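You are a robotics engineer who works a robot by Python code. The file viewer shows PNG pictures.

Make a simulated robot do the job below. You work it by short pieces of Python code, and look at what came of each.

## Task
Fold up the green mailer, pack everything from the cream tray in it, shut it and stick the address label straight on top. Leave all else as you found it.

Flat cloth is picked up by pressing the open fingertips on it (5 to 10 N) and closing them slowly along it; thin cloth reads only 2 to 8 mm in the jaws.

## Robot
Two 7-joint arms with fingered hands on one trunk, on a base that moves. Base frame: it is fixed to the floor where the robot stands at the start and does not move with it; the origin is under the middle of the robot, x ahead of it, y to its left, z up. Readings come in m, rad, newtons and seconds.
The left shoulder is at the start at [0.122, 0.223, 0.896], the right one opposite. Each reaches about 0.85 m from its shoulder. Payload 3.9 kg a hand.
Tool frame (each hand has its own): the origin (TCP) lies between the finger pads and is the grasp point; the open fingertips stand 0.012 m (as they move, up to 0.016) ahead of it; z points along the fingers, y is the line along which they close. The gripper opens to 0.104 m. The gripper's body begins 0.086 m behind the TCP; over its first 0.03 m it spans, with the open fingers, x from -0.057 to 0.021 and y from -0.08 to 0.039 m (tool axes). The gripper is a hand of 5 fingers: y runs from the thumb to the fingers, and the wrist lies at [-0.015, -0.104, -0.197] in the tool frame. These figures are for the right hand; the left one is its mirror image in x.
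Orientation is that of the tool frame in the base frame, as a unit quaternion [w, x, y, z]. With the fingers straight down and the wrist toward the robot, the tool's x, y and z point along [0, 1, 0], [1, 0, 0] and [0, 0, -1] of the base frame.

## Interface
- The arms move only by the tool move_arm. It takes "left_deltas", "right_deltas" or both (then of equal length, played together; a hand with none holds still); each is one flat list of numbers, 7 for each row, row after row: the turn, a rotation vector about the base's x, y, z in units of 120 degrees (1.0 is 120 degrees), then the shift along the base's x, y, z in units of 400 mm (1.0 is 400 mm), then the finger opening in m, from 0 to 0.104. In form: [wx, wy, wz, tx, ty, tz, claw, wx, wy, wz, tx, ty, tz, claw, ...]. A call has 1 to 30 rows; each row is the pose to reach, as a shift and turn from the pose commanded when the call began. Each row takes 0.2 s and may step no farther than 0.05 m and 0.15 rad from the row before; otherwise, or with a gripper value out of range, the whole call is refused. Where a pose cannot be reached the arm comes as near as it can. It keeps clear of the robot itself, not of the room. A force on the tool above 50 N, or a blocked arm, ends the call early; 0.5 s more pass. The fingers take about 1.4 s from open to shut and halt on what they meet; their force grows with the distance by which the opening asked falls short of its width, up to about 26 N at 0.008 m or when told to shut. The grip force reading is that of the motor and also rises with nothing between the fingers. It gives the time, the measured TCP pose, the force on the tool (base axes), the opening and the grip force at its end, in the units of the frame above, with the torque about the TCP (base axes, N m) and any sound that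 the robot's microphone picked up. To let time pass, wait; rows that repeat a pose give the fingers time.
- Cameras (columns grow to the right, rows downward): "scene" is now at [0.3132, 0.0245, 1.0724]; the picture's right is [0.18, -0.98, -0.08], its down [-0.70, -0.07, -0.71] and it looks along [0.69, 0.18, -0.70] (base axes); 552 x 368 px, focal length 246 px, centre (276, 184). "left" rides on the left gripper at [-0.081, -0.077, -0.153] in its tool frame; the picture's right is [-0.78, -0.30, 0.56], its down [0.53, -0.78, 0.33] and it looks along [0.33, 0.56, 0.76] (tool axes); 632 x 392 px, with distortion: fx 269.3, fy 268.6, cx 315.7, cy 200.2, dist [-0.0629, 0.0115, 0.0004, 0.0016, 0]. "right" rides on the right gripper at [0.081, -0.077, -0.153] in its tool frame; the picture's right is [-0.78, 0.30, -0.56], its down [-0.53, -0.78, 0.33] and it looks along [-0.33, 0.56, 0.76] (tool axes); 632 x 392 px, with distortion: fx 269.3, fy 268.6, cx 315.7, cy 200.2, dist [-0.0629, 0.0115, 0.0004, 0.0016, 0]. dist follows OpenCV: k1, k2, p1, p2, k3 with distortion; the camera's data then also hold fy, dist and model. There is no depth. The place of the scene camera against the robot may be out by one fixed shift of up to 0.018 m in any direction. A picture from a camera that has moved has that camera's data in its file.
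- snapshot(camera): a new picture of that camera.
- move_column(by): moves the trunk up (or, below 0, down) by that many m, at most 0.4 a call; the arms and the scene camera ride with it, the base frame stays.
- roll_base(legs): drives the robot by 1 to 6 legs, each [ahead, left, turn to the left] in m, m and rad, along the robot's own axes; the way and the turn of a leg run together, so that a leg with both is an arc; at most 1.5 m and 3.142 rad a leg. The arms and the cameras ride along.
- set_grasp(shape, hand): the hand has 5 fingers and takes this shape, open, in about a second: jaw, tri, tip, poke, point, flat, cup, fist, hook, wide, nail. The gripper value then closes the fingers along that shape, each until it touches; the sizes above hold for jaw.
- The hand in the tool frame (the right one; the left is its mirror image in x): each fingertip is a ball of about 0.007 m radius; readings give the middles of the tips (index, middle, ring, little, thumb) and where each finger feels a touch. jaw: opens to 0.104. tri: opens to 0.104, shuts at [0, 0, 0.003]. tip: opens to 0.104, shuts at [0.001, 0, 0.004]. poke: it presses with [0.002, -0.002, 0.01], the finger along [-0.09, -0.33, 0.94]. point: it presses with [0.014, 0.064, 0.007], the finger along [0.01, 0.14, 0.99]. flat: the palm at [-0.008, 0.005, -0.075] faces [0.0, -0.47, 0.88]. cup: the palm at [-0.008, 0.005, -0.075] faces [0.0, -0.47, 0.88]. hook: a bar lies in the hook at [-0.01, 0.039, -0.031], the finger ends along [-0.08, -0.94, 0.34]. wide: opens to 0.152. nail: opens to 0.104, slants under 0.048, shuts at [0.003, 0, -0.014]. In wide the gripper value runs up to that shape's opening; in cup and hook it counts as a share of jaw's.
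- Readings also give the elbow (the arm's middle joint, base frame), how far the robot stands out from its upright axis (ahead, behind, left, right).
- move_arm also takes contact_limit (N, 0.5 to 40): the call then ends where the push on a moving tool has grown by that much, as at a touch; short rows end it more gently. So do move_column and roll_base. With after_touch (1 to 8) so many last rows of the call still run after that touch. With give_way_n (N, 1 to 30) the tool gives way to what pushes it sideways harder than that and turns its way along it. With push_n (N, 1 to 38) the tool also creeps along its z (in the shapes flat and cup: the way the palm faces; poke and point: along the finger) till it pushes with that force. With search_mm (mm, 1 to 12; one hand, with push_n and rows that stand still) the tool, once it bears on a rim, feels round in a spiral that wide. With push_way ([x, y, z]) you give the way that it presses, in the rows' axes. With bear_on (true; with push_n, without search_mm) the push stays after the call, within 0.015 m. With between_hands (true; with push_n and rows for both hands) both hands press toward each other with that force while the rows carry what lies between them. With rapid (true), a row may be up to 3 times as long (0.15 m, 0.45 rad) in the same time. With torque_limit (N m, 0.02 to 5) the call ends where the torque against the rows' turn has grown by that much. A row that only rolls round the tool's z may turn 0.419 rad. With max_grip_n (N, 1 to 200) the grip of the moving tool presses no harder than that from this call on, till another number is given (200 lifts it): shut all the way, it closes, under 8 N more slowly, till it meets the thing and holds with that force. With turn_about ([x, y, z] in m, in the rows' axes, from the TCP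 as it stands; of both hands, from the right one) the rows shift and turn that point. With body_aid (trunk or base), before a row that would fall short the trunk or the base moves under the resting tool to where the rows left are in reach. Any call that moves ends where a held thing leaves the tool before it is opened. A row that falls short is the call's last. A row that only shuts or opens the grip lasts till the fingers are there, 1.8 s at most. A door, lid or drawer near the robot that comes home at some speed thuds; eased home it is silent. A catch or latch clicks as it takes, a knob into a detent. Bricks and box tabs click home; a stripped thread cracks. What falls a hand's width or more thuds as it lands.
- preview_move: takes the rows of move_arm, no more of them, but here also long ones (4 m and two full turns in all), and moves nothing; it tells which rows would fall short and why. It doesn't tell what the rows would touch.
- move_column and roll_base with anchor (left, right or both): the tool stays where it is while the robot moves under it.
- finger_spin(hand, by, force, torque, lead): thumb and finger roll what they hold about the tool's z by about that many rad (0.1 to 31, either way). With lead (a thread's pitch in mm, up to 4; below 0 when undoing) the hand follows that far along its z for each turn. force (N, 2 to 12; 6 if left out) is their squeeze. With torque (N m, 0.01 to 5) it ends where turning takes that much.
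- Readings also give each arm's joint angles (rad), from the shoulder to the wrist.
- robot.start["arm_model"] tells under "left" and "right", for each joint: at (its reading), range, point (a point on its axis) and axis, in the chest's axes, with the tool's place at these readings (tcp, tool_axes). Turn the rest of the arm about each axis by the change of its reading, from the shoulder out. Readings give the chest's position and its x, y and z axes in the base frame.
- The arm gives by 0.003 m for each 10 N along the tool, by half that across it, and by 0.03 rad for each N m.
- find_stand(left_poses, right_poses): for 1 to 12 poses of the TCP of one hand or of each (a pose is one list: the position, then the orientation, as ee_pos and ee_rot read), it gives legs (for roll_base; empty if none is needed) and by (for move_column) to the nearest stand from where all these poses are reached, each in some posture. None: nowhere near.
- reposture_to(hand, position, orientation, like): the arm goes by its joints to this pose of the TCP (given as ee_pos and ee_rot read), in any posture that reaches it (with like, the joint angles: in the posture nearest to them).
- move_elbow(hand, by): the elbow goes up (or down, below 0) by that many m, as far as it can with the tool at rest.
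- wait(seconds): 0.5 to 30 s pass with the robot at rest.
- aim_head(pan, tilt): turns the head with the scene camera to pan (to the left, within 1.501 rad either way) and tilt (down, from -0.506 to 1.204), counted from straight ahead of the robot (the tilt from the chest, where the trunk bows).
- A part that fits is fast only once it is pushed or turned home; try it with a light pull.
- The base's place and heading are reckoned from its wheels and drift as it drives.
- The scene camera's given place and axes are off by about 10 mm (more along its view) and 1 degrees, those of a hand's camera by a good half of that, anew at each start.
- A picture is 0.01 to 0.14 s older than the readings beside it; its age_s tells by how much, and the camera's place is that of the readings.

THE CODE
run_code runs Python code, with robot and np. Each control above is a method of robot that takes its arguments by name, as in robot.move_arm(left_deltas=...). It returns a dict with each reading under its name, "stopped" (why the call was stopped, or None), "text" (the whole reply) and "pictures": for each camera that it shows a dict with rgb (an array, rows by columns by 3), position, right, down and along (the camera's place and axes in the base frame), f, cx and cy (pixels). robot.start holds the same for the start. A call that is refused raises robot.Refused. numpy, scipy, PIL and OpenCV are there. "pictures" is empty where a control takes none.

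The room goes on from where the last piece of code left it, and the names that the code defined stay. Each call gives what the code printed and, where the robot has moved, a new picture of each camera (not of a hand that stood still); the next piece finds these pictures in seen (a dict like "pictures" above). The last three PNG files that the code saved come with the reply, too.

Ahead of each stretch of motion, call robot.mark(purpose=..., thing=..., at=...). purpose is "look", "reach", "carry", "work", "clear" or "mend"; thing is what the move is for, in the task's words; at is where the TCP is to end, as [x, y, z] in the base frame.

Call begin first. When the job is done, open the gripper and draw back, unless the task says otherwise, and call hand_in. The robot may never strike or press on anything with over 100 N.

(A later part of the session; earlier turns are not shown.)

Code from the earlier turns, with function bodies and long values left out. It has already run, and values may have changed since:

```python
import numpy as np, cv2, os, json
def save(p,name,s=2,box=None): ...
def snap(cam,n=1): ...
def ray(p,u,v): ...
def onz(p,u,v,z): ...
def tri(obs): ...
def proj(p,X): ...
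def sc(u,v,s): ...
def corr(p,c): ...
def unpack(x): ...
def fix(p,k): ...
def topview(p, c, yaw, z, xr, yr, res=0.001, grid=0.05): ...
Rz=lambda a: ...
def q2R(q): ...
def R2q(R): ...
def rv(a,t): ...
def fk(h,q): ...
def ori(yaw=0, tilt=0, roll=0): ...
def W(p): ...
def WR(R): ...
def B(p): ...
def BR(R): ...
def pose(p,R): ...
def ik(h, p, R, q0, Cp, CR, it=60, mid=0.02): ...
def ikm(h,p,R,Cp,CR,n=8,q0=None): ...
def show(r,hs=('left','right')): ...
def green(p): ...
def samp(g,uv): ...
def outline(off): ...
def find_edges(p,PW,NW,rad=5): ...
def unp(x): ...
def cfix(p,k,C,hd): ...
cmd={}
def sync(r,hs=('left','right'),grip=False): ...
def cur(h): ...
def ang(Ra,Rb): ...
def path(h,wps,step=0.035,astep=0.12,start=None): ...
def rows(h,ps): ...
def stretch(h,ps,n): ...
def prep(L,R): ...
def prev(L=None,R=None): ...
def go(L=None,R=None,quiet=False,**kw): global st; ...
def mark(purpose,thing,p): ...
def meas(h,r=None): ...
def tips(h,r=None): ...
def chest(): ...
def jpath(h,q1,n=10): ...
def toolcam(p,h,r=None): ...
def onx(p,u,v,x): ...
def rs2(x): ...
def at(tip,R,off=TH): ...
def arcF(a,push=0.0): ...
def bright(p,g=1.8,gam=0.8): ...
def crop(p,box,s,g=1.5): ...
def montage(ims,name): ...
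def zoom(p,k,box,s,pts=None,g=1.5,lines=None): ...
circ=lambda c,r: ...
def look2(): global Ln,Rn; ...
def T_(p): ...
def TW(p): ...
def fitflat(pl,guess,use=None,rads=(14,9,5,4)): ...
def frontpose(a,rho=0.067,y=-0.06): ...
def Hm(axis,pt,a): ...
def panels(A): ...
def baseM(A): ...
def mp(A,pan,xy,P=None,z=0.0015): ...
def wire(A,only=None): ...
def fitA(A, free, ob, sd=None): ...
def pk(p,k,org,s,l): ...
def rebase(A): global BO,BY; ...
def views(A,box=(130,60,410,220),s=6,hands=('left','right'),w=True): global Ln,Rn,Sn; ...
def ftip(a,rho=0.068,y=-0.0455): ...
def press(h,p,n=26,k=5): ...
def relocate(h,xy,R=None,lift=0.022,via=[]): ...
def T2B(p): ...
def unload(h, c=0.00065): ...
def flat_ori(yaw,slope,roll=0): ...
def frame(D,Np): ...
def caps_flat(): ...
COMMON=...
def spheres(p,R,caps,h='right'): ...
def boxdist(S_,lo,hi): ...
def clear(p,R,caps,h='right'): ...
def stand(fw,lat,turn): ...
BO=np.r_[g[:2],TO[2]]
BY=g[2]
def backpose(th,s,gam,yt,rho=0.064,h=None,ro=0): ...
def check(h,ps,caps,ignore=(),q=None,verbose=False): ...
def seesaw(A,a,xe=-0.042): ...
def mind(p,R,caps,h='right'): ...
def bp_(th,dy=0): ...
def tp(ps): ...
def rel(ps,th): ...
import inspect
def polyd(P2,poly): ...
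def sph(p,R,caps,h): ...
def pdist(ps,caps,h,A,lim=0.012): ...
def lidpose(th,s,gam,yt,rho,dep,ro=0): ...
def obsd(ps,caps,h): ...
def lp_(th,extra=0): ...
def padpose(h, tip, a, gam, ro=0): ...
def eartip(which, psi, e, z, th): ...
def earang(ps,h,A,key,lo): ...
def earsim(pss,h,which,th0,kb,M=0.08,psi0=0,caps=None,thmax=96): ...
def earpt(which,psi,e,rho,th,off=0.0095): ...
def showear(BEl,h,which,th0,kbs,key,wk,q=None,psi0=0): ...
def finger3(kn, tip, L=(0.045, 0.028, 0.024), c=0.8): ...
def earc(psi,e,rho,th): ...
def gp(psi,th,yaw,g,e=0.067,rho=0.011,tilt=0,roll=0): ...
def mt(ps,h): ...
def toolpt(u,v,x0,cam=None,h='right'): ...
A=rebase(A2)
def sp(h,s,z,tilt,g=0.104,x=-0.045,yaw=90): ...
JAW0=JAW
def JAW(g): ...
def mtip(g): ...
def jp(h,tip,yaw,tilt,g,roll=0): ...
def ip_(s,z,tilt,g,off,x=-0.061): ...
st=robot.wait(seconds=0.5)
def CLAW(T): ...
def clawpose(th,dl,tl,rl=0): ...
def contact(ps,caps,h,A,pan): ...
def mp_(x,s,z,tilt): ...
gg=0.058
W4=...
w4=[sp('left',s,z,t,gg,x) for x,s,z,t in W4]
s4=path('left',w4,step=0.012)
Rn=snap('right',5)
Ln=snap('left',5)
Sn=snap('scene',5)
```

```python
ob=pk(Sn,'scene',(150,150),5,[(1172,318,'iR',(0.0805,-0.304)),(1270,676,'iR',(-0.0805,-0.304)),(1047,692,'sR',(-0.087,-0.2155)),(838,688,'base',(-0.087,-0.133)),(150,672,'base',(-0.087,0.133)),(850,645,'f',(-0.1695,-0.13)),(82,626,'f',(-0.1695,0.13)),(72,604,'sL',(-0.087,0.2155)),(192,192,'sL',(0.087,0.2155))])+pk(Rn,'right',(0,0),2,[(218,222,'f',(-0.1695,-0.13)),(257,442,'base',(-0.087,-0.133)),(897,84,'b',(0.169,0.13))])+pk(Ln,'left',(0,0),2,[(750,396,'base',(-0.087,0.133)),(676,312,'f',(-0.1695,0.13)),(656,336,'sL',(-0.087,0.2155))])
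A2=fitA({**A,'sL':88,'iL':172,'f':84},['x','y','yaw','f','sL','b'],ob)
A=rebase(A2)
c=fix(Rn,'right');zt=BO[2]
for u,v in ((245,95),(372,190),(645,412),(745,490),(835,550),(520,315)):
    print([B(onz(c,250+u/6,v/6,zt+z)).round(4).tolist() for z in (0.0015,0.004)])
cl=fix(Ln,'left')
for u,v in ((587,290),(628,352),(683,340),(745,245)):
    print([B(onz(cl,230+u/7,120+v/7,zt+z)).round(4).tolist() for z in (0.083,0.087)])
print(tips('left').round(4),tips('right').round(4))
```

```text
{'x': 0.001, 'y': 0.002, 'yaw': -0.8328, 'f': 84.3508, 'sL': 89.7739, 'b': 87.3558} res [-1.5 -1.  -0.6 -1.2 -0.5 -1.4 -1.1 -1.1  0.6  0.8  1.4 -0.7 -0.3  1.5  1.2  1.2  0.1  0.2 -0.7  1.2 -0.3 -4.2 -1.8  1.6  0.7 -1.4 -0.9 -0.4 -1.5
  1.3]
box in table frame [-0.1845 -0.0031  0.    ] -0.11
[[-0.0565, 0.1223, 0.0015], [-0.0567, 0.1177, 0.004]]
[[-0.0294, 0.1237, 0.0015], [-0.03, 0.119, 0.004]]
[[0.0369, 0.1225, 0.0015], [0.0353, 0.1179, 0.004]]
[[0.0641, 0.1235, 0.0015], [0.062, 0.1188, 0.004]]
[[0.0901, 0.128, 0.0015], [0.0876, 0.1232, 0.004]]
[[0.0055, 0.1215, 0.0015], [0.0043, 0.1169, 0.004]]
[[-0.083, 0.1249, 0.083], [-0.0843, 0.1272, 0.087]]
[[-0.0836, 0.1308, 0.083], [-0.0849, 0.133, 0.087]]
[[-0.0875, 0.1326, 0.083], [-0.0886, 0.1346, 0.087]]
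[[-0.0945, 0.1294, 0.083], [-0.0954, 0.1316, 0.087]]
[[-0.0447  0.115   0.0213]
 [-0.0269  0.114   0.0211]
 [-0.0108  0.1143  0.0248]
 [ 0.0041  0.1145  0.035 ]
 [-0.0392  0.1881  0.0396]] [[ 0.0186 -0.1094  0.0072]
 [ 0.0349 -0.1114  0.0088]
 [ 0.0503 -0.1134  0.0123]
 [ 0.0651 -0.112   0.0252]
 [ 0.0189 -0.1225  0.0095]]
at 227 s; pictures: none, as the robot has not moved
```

```python
sync(st,['left']);cmd['left'][0]=cmd['left'][0]+Rz(BY)@np.array([0,0.0015,0])
w5=[sp('left',-0.0225,0.021,-10,0.054,-0.025),sp('left',-0.024,0.0205,-7,0.042,-0.022),sp('left',-0.0245,0.020,-4,0.031,-0.019),sp('left',-0.0235,0.020,-2,0.022,-0.017)]
s5=path('left',w5+[(None,None,None)],step=0.015)
mark('work','green mailer',s5[-1][0])
go(L=s5)
print(np.array(st['left_fingertips']));print(tips('left').round(4))
Rn=snap('right',3);zoom(Rn,'right',(250,0,470,120),6,None,2.2).save('a.png')
```

```text
!! off left 0.0066 0.009
t 228.1 stopped None
left B [-0.029   0.1338  0.0257] F [-3.1 13.   5. ] M [-0.02, 0.0, -0.01] w 0.0246 gf 20.5 wide q [0.49, 0.874, -0.565, 2.1, 1.424, -1.417, -0.775] el [-0.23  0.42  0.16]
  >> left_touch: [[-0.0061, 0.0105, 0.002], [0.011, 0.01, 0.0021], -, -, [-0.0027, -0.0009, -0.002]]
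  >> right_still pressing with: 28
  >> right_touch: [[0.0061, 0.0024, 0.0084], [-0.0112, -0.0031, 0.0034], -, -, [0.0043, -0.0095, 0.0082]]
  >> left joints allow a turn about the tool's z of: [3.142, -2.443]
[[-0.0064  0.0149  0.0027]
 [ 0.0113  0.0164  0.0023]
 [ 0.0279  0.0247 -0.0014]
 [ 0.0419  0.0215 -0.0116]
 [-0.0031 -0.0062 -0.0019]]
[[-0.0354  0.1191  0.0224]
 [-0.0177  0.1175  0.0226]
 [-0.0011  0.1091  0.0259]
 [ 0.0129  0.1118  0.0362]
 [-0.0321  0.1399  0.0279]]
at 228 s; pictures: scene, left, a.png
```

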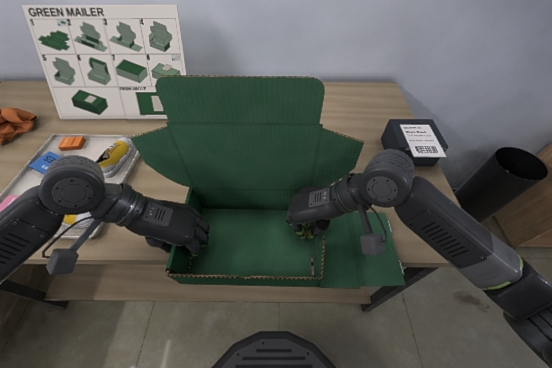

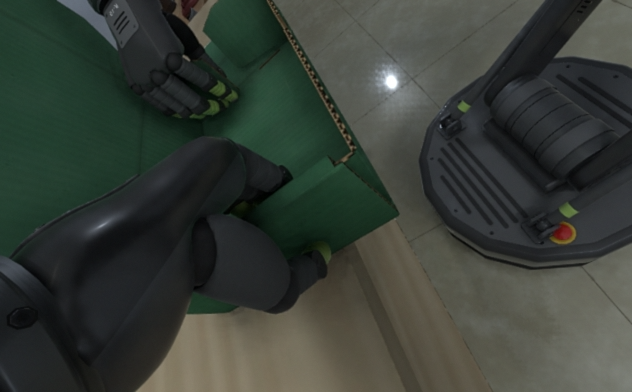

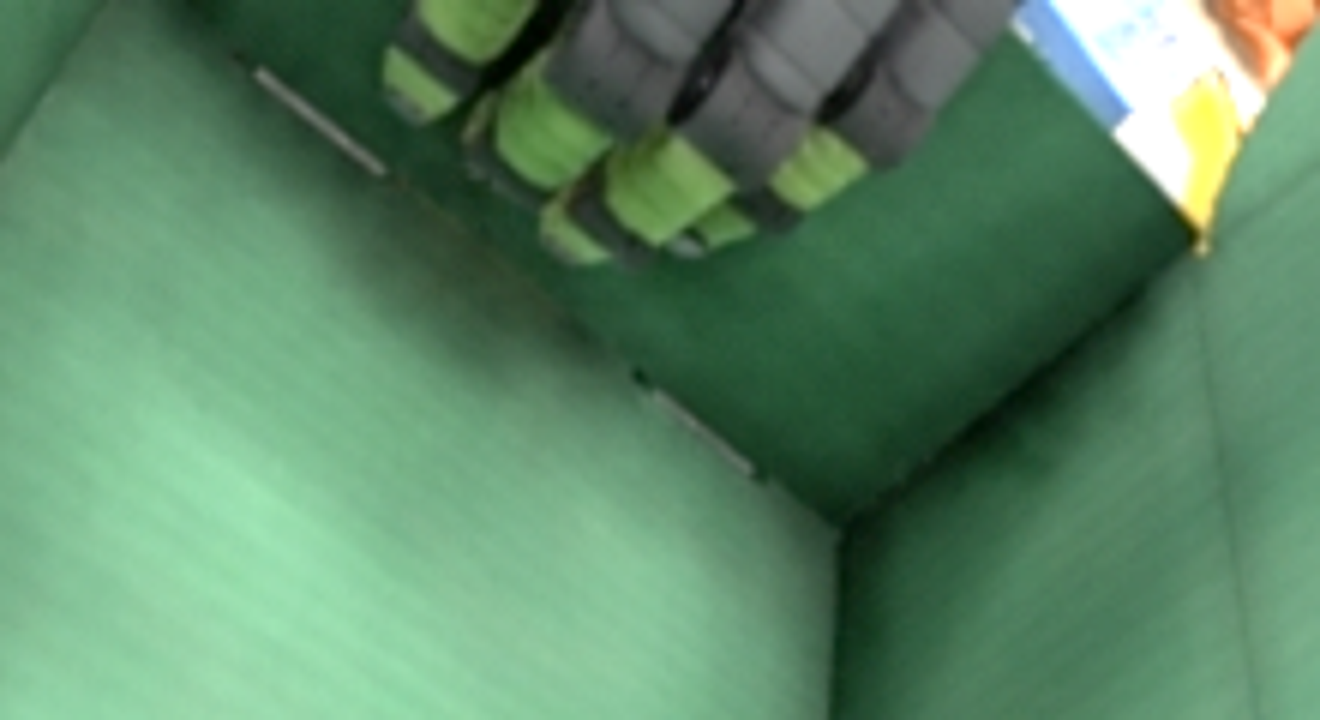

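```python
p,R=meas('left');pc=cur('left')[0];print(p,pc)
mark('work','green mailer',p+[0,0.003,-0.009])
go(L=path('left',[(p+[0,0.003,0],None,0.0,0.01),(p+[0,0.003,-0.009],None,0.0,0.003),(None,None,None)]))
print(st['text'][-400:]);show(st,['right'])
print(np.array(st['left_fingertips']));print(tips('left').round(4))
Rn=snap('right',3);zoom(Rn,'right',(250,0,470,120),6,None,2.2).save('a.png')
Ln=snap('left',3);zoom(Ln,'left',(230,120,420,260),6,None,2.0).save('b.png')
```

```text
[-0.029   0.1338  0.0257] [-0.028   0.1273  0.0246]
!! off left 0.0088 0.009
t 229.3 stopped None
left B [-0.0288  0.1366  0.0255] F [-4.7  2.3 20.9] M [-0.21, -0.07, -0.18] w 0.0174 gf 26.3 wide q [0.473, 0.892, -0.55, 2.089, 1.45, -1.396, -0.813] el [-0.24  0.42  0.16]
  >> left_touch: [[-0.0051, 0.0107, 0.003], [0.0106, 0.0117, 0.0028], [0.0273, 0.0115, 0.0006], [0.0428, 0.0116, -0.0119], [-0.0032, 0.0015, -0.0016]]
  >> right_still pressing with: 28
  >> right_touch: [[0.0067, 0.0026, 0.0081], [-0.0117, -0.0019, 0.0032], -, -, [0.0039, -0.0089, 0.0079]]
  >> left joints allow a turn about the tool's z of: [2.967, -2.618]
5]
right_elbow: [0.4209, -0.3051, 0.9031]
left joints allow a turn about the tool's z of: [2.967, -2.618]
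trunk travel left (down, up): [-0.25, 0.141]
robot x, y, heading: [0.096, -0.0079, 0.39]
stands out: [0.445, 0.396, 0.552, 0.474]
chest position: [0.0837, -0.0134, 1.1345]
chest axes: [[0.9231, 0.3783, -0.0691], [-0.3793, 0.9253, -0.0003], [0.0638, 0.0265, 0.9976]]
head pan, tilt: [0.0, 0.848]
t 229.3 stopped None
right B [ 0.0227 -0.1133  0.0119] F [ 0.3 -2.  26.9] M [-0.16, 0.13, -0.01] w 0.0 gf 10.1 jaw q [0.618, 0.602, -0.749, 1.984, 1.148, -1.323, -0.485] el [-0.16 -0.44  0.12]
  >> left_touch: [[-0.0051, 0.0107, 0.003], [0.0106, 0.0117, 0.0028], [0.0273, 0.0115, 0.0006], [0.0428, 0.0116, -0.0119], [-0.0032, 0.0015, -0.0016]]
  >> right_still pressing with: 28
  >> right_touch: [[0.0067, 0.0026, 0.0081], [-0.0117, -0.0019, 0.0032], -, -, [0.0039, -0.0089, 0.0079]]
  >> left joints allow a turn about the tool's z of: [2.967, -2.618]
[[-0.0044  0.0159  0.003 ]
 [ 0.011   0.0157  0.003 ]
 [ 0.0281  0.0167 -0.0008]
 [ 0.0431  0.0152 -0.0128]
 [-0.0029 -0.0034 -0.0011]]
[[-0.0333  0.1208  0.022 ]
 [-0.0179  0.121   0.0221]
 [-0.0008  0.1197  0.0258]
 [ 0.0142  0.1208  0.0379]
 [-0.0317  0.14    0.0267]]
at 229 s; pictures: scene, left, a.png, b.png
```

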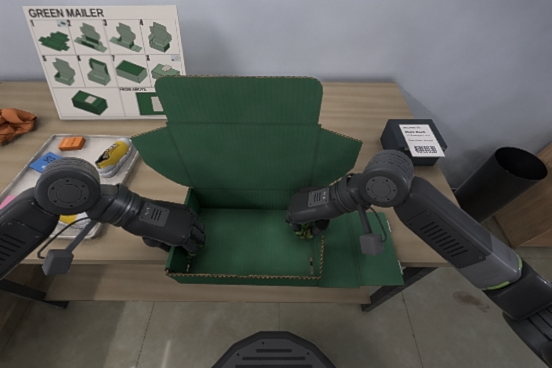

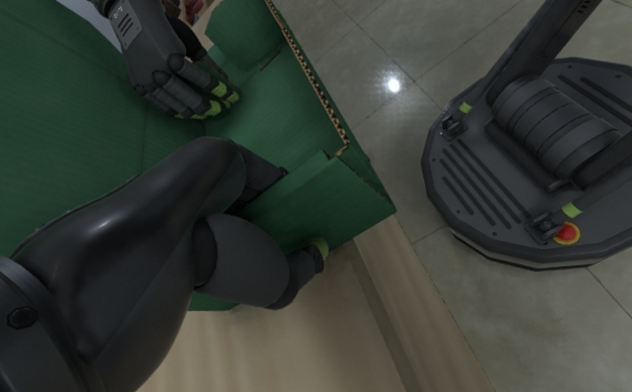

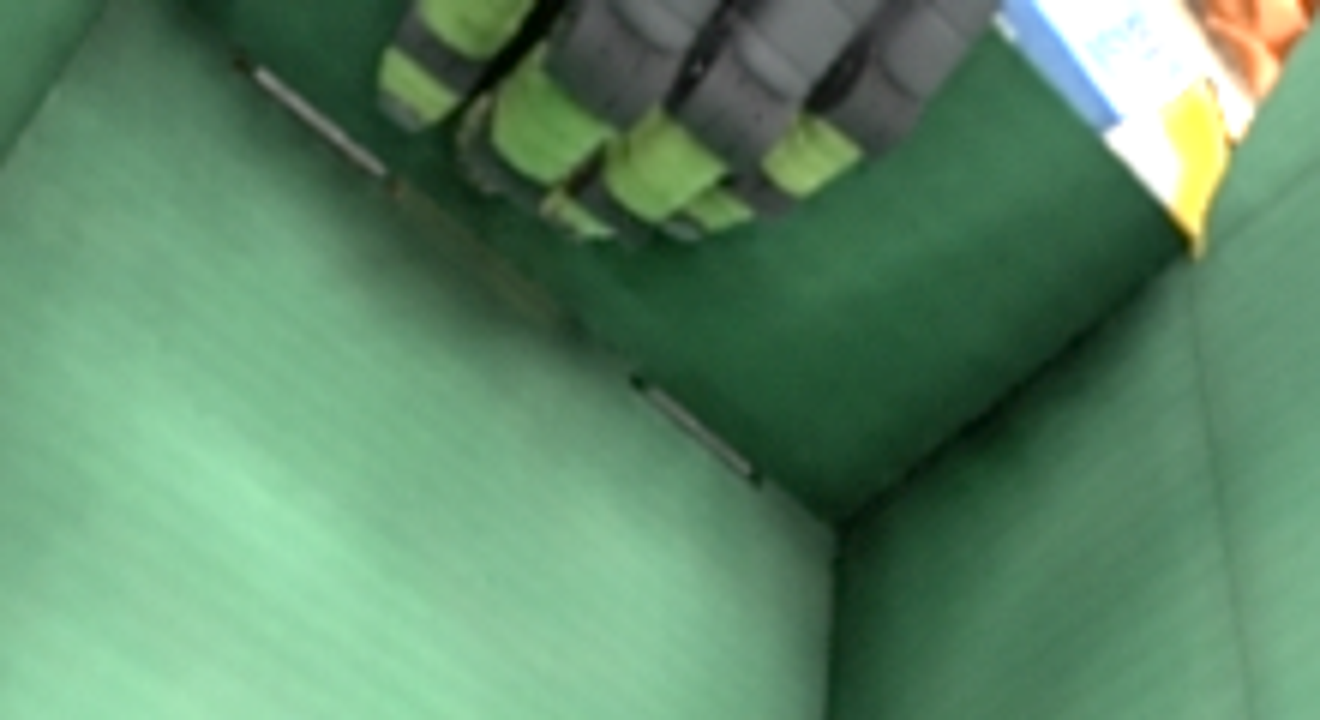

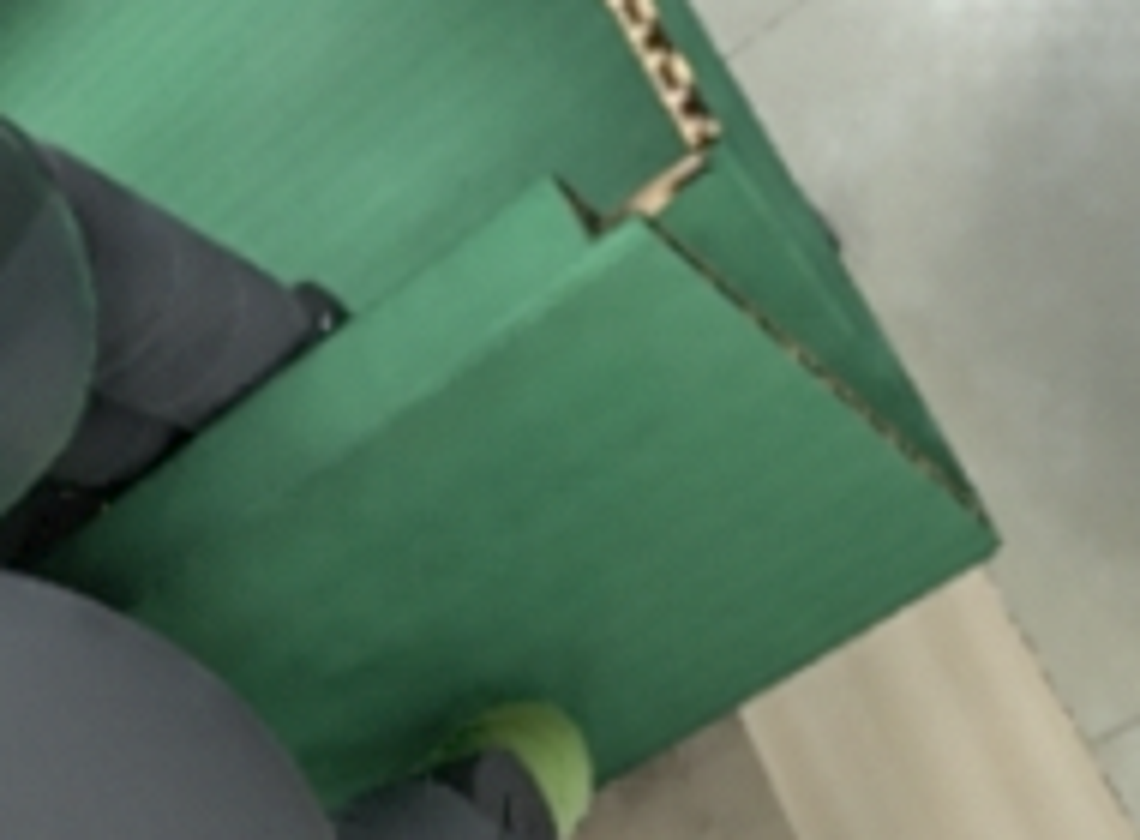

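```python
print(st['text'])
def onx(c,u,v,x0):
    o,d=ray(c,u,v);o=B(o);d=d@Rz(BY);return (o+d*(x0-o[0])/d[0]).round(4)
def ony(c,u,v,y0):
    o,d=ray(c,u,v);o=B(o);d=d@Rz(BY);return (o+d*(y0-o[1])/d[1]).round(4)
cl=fix(Ln,'left');print(B(cl['position']))
for n,(u,v) in dict(strip_in=(555,180),strip_out=(593,240),wall_top=(640,215),wall_bot=(1000,545),fw=(712,135)).items():
    print(n,[B(onz(cl,230+u/6,120+v/6,BO[2]+z)).round(4).tolist() for z in ((0.082,0.085,0.088) if n!='wall_bot' else (0,))])
c=fix(Rn,'right')
for u,v in ((240,62),(258,72),(385,172),(398,186),(635,380),(652,395),(750,470),(760,484),(840,525),(1195,255),(995,25)):
    print((u,v),ony(c,250+u/6,v/6,0.126),B(onz(c,250+u/6,v/6,BO[2]+0.0015)).round(4))
Sn=snap('scene',5);zoom(Sn,'scene',(150,170,260,295),8,None,2.0).save('a.png')
Rn=snap('right',6);zoom(Rn,'right',(340,50,400,100),20,None,2.6).save('b.png')
```

```text
time: 229.3
left_ee_pos: [0.3371, 0.285, 0.8077]
left_ee_rot: [-0.014, 0.983, 0.181, -0.002]
left_contact_force: [-5.2, 0.4, 20.9]
left_moment: [-0.21, -0.07, -0.18]
left_grip_width: 0.0174
left_grasp_force: 26.3
left_shape: wide
left_fingertips: [[-0.0044, 0.0159, 0.003], [0.011, 0.0157, 0.003], [0.0281, 0.0167, -0.0008], [0.0431, 0.0152, -0.0128], [-0.0029, -0.0034, -0.0011]]
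left_touch: [[-0.0051, 0.0107, 0.003], [0.0106, 0.0117, 0.0028], [0.0273, 0.0115, 0.0006], [0.0428, 0.0116, -0.0119], [-0.0032, 0.0015, -0.0016]]
left_joint angles: [0.473, 0.892, -0.55, 2.089, 1.45, -1.396, -0.813]
left_elbow: [0.0381, 0.4764, 0.9429]
right_ee_pos: [0.4755, 0.0706, 0.7941]
right_ee_rot: [0.003, -0.109, 0.994, 0.006]
right_contact_force: [1.0, -1.8, 26.9]
right_still pressing with: 28
right_moment: [-0.16, 0.13, -0.01]
right_grip_width: 0.0
right_grasp_force: 10.1
right_shape: jaw
right_fingertips: [[0.0046, 0.0033, 0.0047], [-0.0118, 0.0038, 0.0032], [-0.0274, 0.0042, -0.0002], [-0.0419, 0.0079, -0.0129], [0.0024, -0.0104, 0.0012]]
right_touch: [[0.0067, 0.0026, 0.0081], [-0.0117, -0.0019, 0.0032], -, -, [0.0039, -0.0089, 0.0079]]
right_joint angles: [0.618, 0.602, -0.749, 1.984, 1.148, -1.323, -0.485]
right_elbow: [0.4209, -0.3051, 0.9031]
left joints allow a turn about the tool's z of: [2.967, -2.618]
trunk travel left (down, up): [-0.25, 0.141]
robot x, y, heading: [0.096, -0.0079, 0.39]
stands out: [0.445, 0.396, 0.552, 0.474]
chest position: [0.0837, -0.0134, 1.1345]
chest axes: [[0.9231, 0.3783, -0.0691], [-0.3793, 0.9253, -0.0003], [0.0638, 0.0265, 0.9976]]
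head pan, tilt: [0.0, 0.848]
[-0.1086  0.2079  0.1743]
strip_in [[-0.0815, 0.1224, 0.082], [-0.0824, 0.1252, 0.085], [-0.0833, 0.128, 0.088]]
strip_out [[-0.0822, 0.1297, 0.082], [-0.083, 0.1323, 0.085], [-0.0839, 0.1348, 0.088]]
wall_top [[-0.0863, 0.1305, 0.082], [-0.087, 0.133, 0.085], [-0.0877, 0.1355, 0.088]]
wall_bot [[-0.0858, 0.1328, 0.0]]
fw [[-0.0939, 0.1285, 0.082], [-0.0944, 0.1311, 0.085], [-0.0948, 0.1337, 0.088]]
(240, 62) [-0.059   0.126   0.0025] [-0.059   0.1279  0.0015]
(258, 72) [-0.0556  0.126   0.0031] [-0.0555  0.129   0.0015]
(385, 172) [-0.0282  0.126   0.0032] [-0.0278  0.1292  0.0015]
(398, 186) [-0.0249  0.126   0.0026] [-0.0246  0.1282  0.0015]
(635, 380) [0.033  0.126  0.0022] [0.0335 0.1273 0.0015]
(652, 395) [0.0377 0.126  0.002 ] [0.038  0.1269 0.0015]
(750, 470) [0.0637 0.126  0.0028] [0.0648 0.1285 0.0015]
(760, 484) [0.0675 0.126  0.0019] [0.0678 0.1267 0.0015]
(840, 525) [0.0864 0.126  0.0061] [0.091  0.1349 0.0015]
(1195, 255) [0.0901 0.126  0.0851] [0.2645 0.4604 0.0015]
(995, 25) [0.0352 0.126  0.0867] [0.1533 0.4741 0.0015]
at 229 s; pictures: a.png, b.png
```

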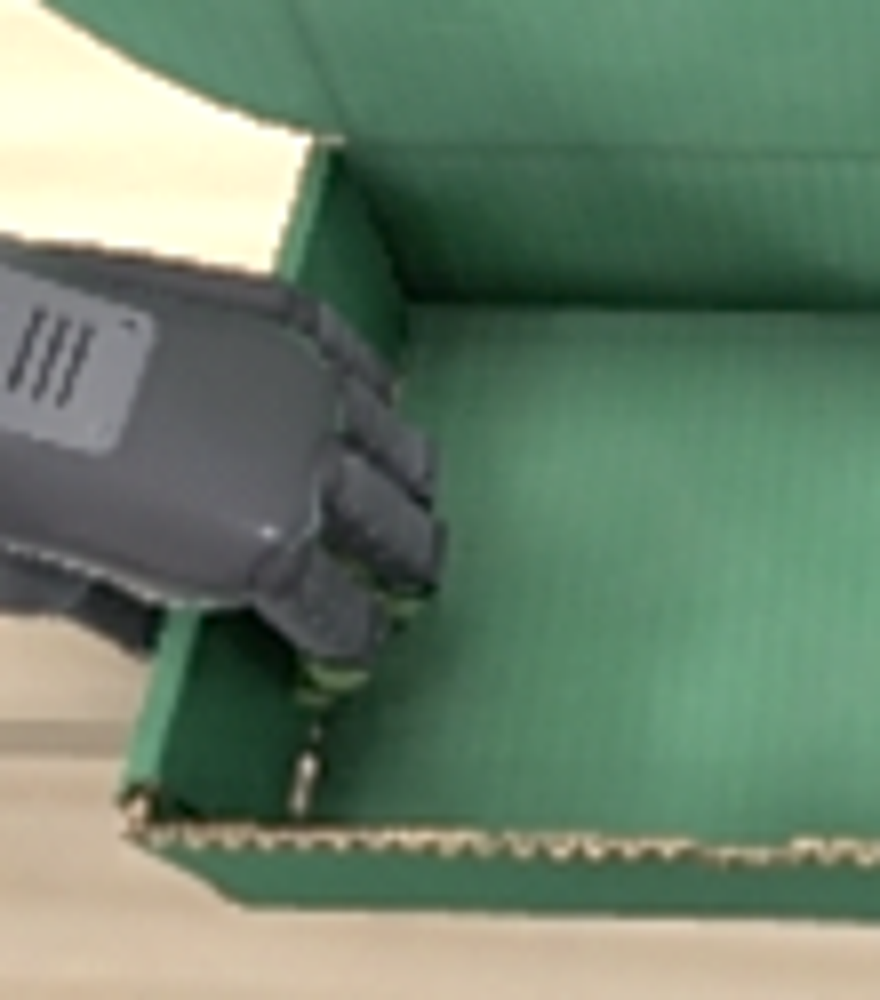

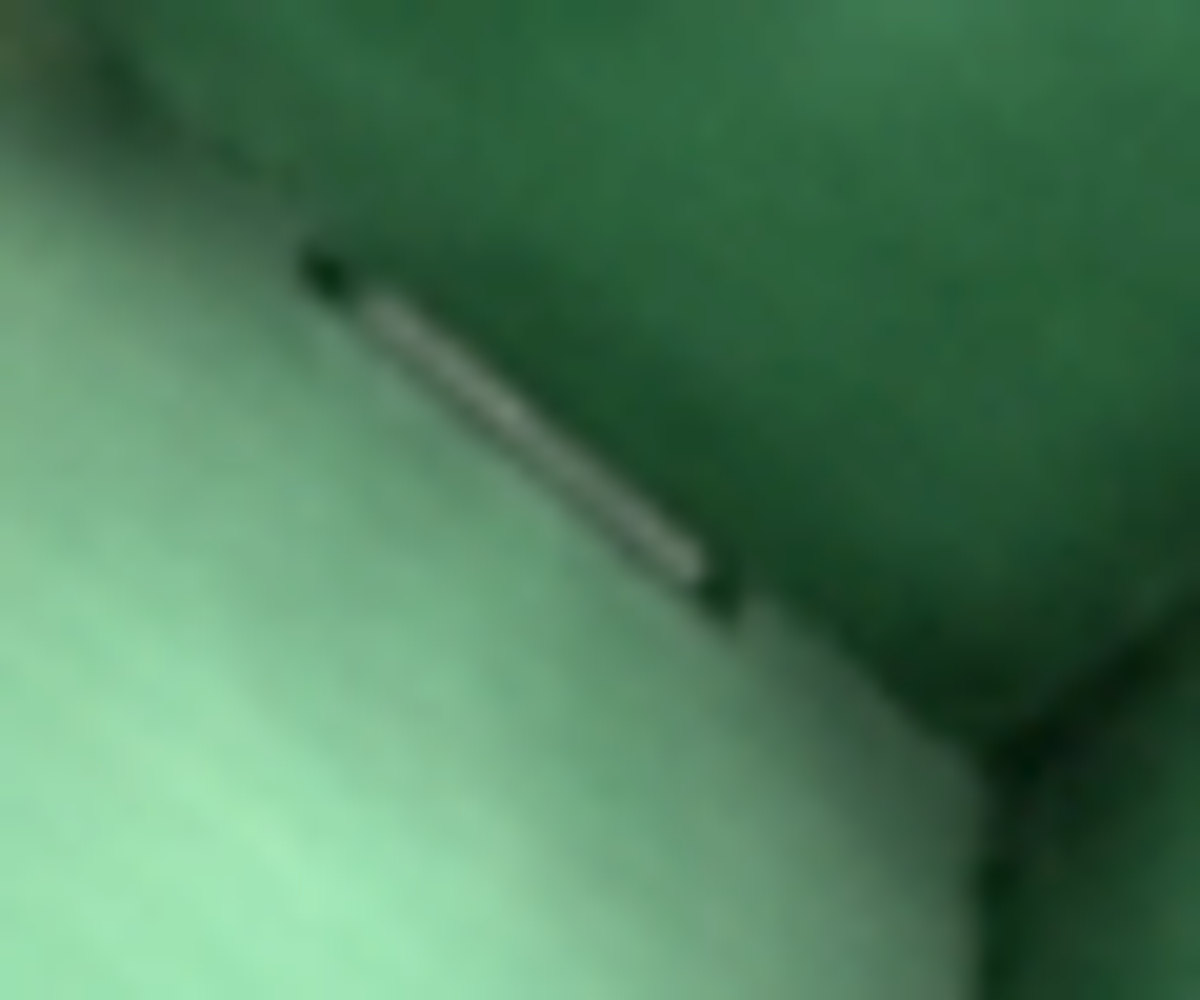

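```python
print(JAW0(0.0)[15:],COMMON)
```

```text
[((0.003, 0.012, -0.088), (0.0, -0.04, -0.122), 0.014), ((-0.019, 0.012, -0.088), (-0.018, -0.04, -0.122), 0.014), ((-0.041, 0.012, -0.088), (-0.035, -0.04, -0.122), 0.014)] [((-0.015, -0.055, -0.131), (-0.015, -0.075, -0.158), 0.033), ((-0.015, -0.104, -0.197), (-0.015, -0.104, -0.197), 0.052), ((0.081, -0.08, -0.158), (0.084, -0.086, -0.166), 0.022)]
at 229 s; pictures: none, as the robot has not moved
```

```python
from PIL import Image
Sn=snap('scene',4);Ln=snap('left',4);Rn=snap('right',4)
Image.fromarray(Sn['rgb']).resize((1104,736),Image.LANCZOS).save('a.png')
Image.fromarray(Ln['rgb']).resize((1264,784),Image.LANCZOS).save('b.png')
Image.fromarray(Rn['rgb']).resize((1264,784),Image.LANCZOS).save('c.png')
```

```text
at 229 s; pictures: a.png, b.png, c.png
```

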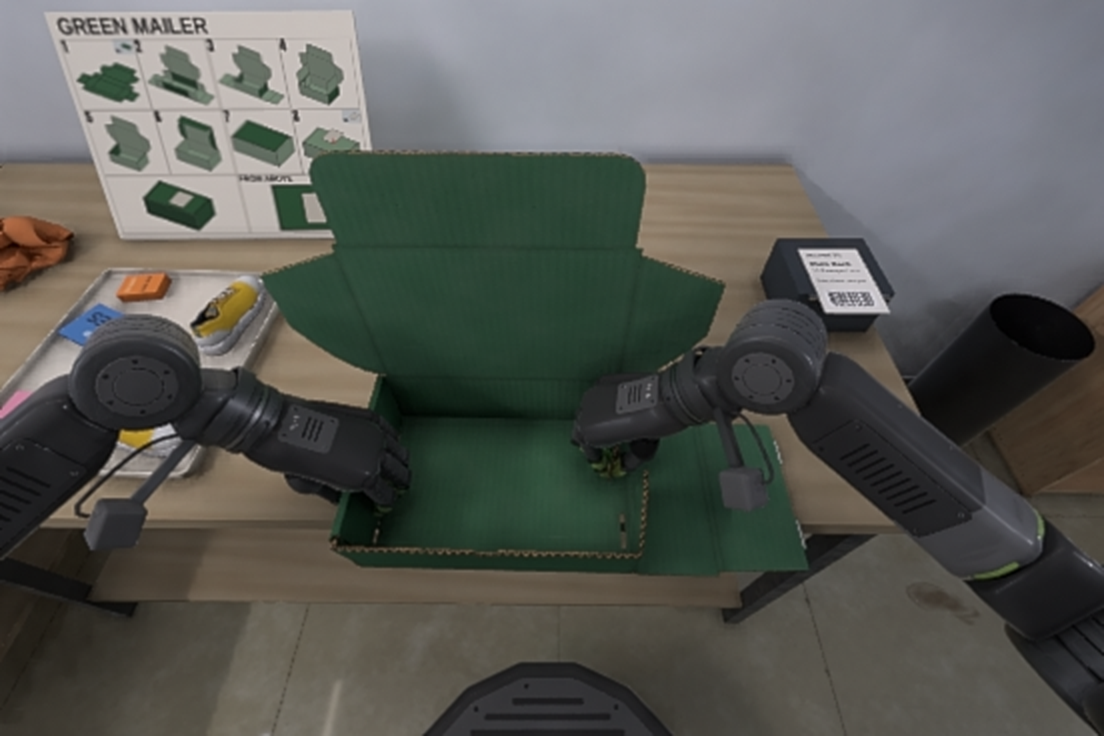

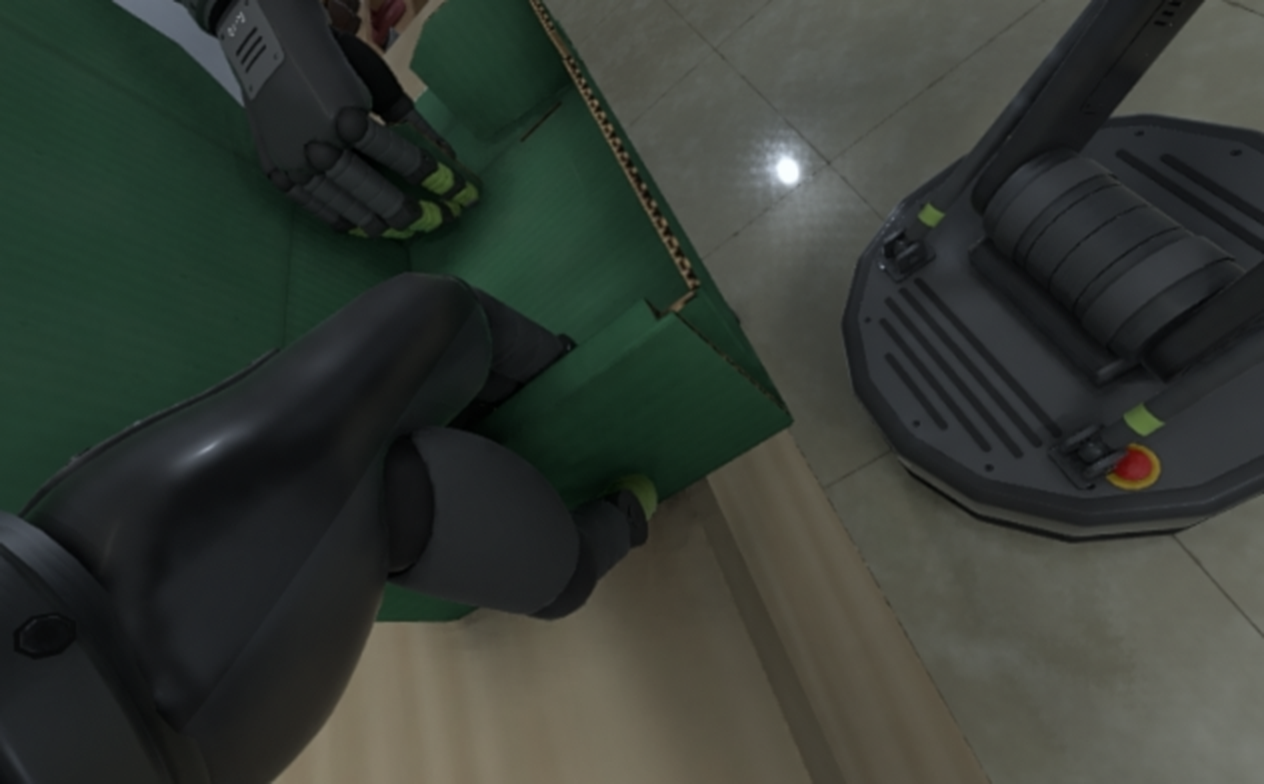

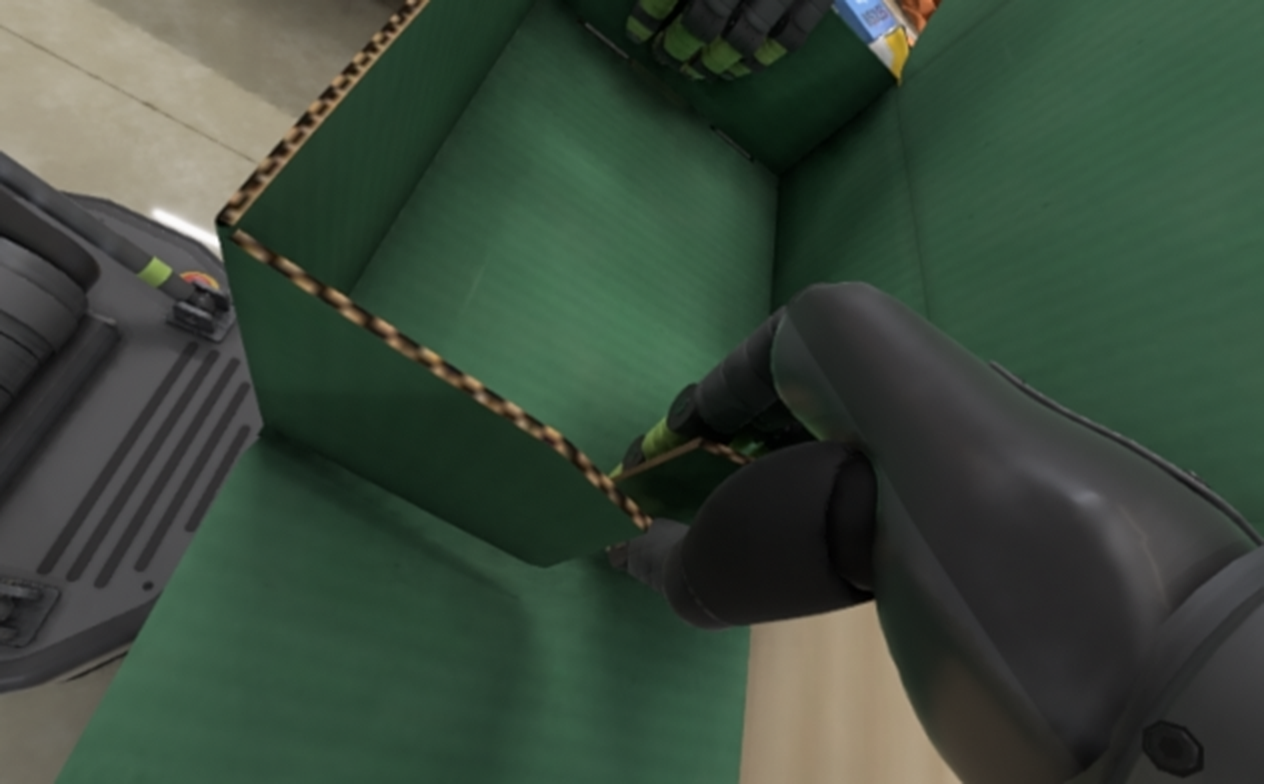

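```python
Ln=snap('left',8);Rn=snap('right',8)
zoom(Ln,'left',(290,110,410,230),8,None,2.0).save('a.png')
zoom(Rn,'right',(260,0,460,110),6,None,2.6).save('b.png')
zoom(snap('scene',8),'scene',(150,170,260,295),8,None,2.2).save('c.png')
```

```text
at 229 s; pictures: a.png, b.png, c.png
```

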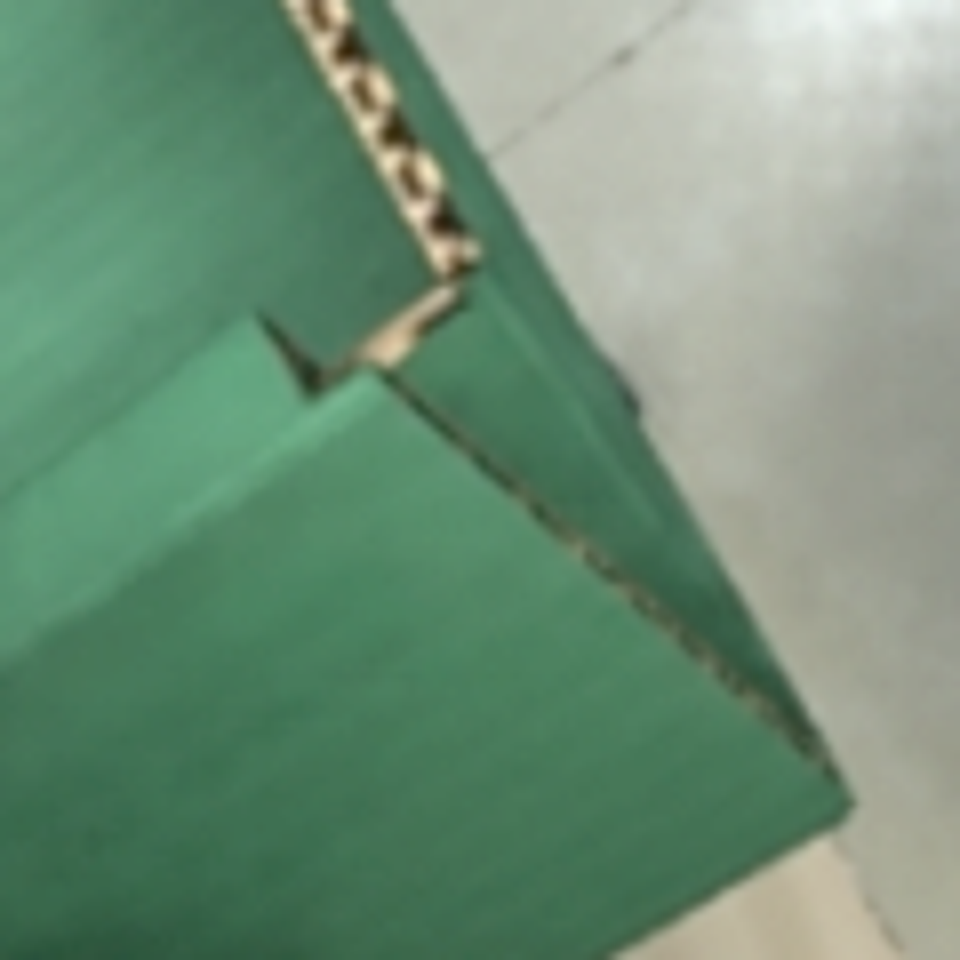

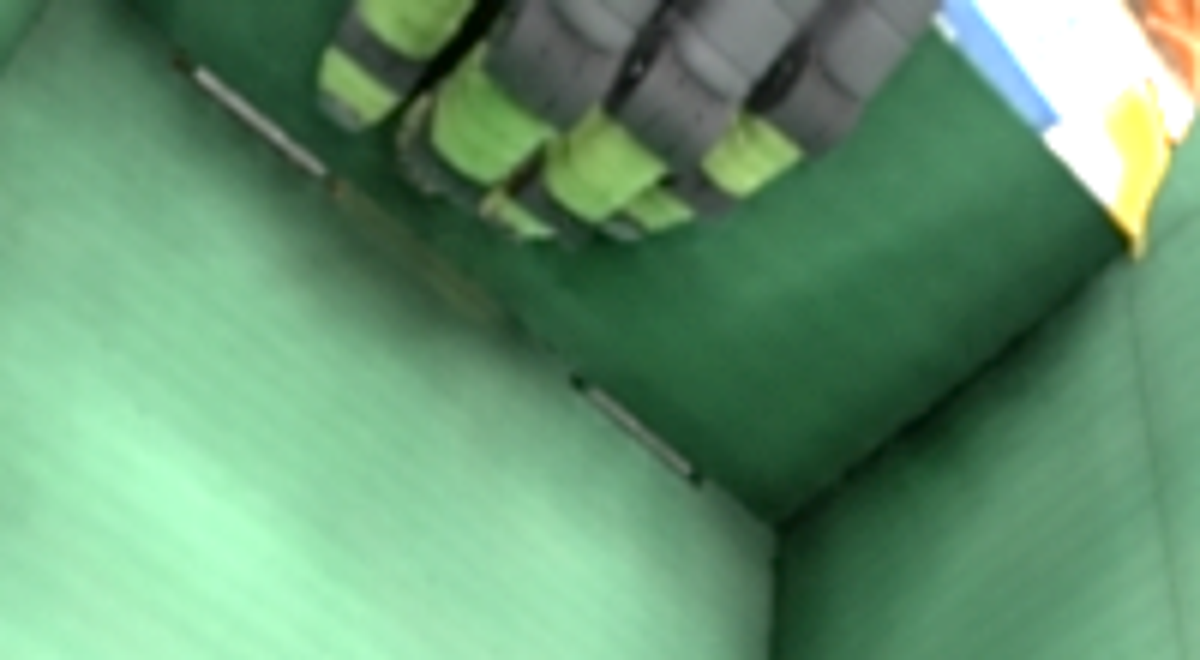

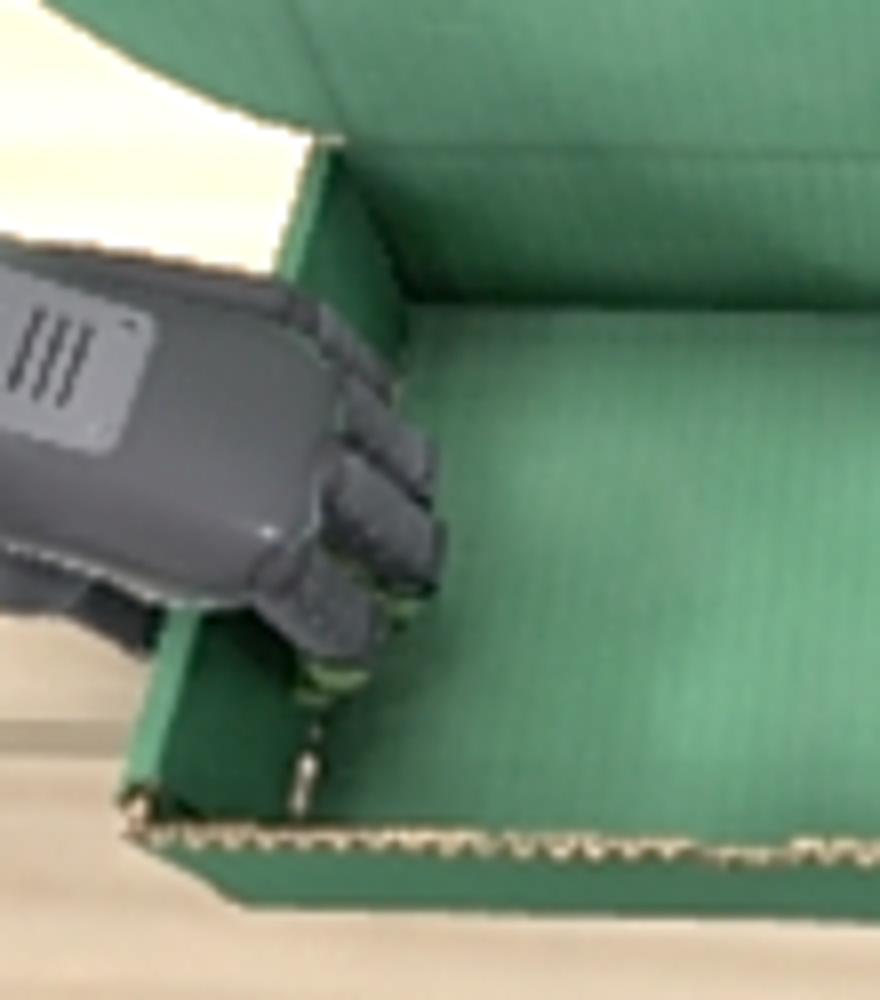

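```python
p,R,g=cur('left');print(p,meas('left')[0])
mark('work','green mailer: press the left wall top down so its tabs click',[-0.029,0.137,0.013])
go(L=path('left',[(p,None,None)]*8),push_n=34,push_way=[0,0,-1],bear_on=True,max_grip_n=10)
print(tips('left').round(4))
```

```text
[-0.029   0.1368  0.0167] [-0.0288  0.1366  0.0255]
t 231.1 stopped None
left B [-0.0273  0.1334  0.0117] F [-2.3 -4.8 33.4] M [-0.44, 0.05, 0.03] w 0.0174 gf 10.0 wide q [0.447, 0.88, -0.562, 2.061, 1.433, -1.361, -0.843] el [-0.24  0.42  0.16]
  >> left_mean force: [-1.26, -3.31, 22.68]
  >> left_still pressing with: 34
  >> left_touch: [[-0.0091, 0.0108, 0.0089], [0.0079, 0.0097, 0.006], [0.0271, 0.007, 0.0003], -, [-0.0014, -0.0018, 0.0005]]
  >> right_mean force: [0.19, -0.73, 27.73]
  >> right_still pressing with: 28
  >> right_touch: [[0.0062, 0.003, 0.0089], [-0.0105, -0.0017, 0.0029], -, -, [0.0044, -0.0095, 0.0061]]
  >> left joints allow a turn about the tool's z of: [3.142, -2.618]
[[-0.0329  0.1215  0.0098]
 [-0.0164  0.1203  0.0094]
 [-0.0008  0.1194  0.0124]
 [ 0.0149  0.1192  0.0232]
 [-0.0273  0.1416  0.0104]]
at 231 s; pictures: scene, left
```

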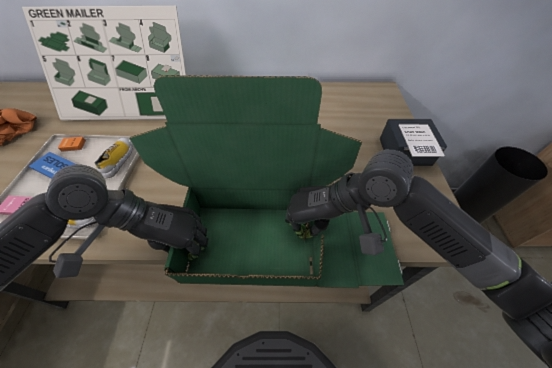

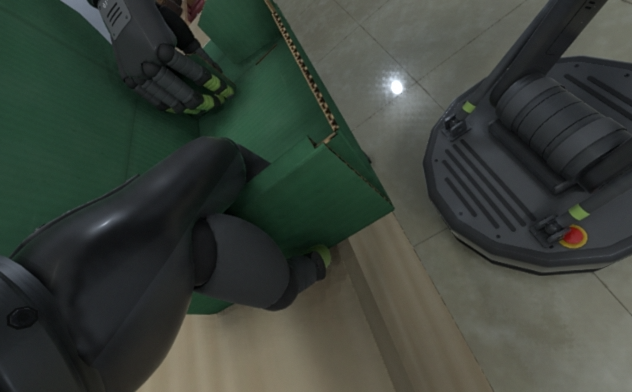

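```python
Ln=snap('left',8);Rn=snap('right',8)
zoom(Ln,'left',(200,100,420,290),5,None,2.0).save('a.png')
zoom(Rn,'right',(260,0,460,110),6,None,2.6).save('b.png')
zoom(snap('scene',8),'scene',(130,170,260,295),8,None,2.2).save('c.png')
print(st['text'])
```

```text
time: 231.1
left_ee_pos: [0.3397, 0.2825, 0.7939]
left_ee_rot: [-0.008, 0.983, 0.183, -0.001]
left_contact_force: [-0.4, -5.3, 33.4]
left_mean force: [-1.26, -3.31, 22.68]
left_still pressing with: 34
left_moment: [-0.44, 0.05, 0.03]
left_grip_width: 0.0174
left_grasp_force: 10.0
left_shape: wide
left_fingertips: [[-0.0056, 0.0119, 0.0017], [0.0109, 0.0131, 0.0021], [0.0265, 0.0139, -0.0009], [0.0422, 0.0139, -0.0117], [-0.0001, -0.0082, 0.0014]]
left_touch: [[-0.0091, 0.0108, 0.0089], [0.0079, 0.0097, 0.006], [0.0271, 0.007, 0.0003], -, [-0.0014, -0.0018, 0.0005]]
left_joint angles: [0.447, 0.88, -0.562, 2.061, 1.433, -1.361, -0.843]
left_elbow: [0.0374, 0.4739, 0.9373]
right_ee_pos: [0.4756, 0.0703, 0.7941]
right_ee_rot: [0.003, -0.109, 0.994, 0.007]
right_contact_force: [0.0, -0.2, 28.0]
right_mean force: [0.19, -0.73, 27.73]
right_still pressing with: 28
right_moment: [-0.09, 0.19, -0.06]
right_grip_width: 0.0
right_grasp_force: 9.6
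right_shape: jaw
right_fingertips: [[0.0046, 0.0033, 0.0047], [-0.0118, 0.0038, 0.0032], [-0.0274, 0.0042, -0.0002], [-0.0419, 0.0079, -0.0129], [0.0024, -0.0104, 0.0012]]
right_touch: [[0.0062, 0.003, 0.0089], [-0.0105, -0.0017, 0.0029], -, -, [0.0044, -0.0095, 0.0061]]
right_joint angles: [0.618, 0.6, -0.749, 1.983, 1.148, -1.321, -0.487]
right_elbow: [0.4181, -0.3053, 0.9012]
left joints allow a turn about the tool's z of: [3.142, -2.618]
trunk travel left (down, up): [-0.25, 0.141]
robot x, y, heading: [0.096, -0.0079, 0.39]
stands out: [0.445, 0.396, 0.548, 0.475]
chest position: [0.0849, -0.0146, 1.1355]
chest axes: [[0.9231, 0.3783, -0.0689], [-0.3791, 0.9253, 0.0009], [0.064, 0.0253, 0.9976]]
head pan, tilt: [0.0, 0.848]
at 231 s; pictures: a.png, b.png, c.png
```

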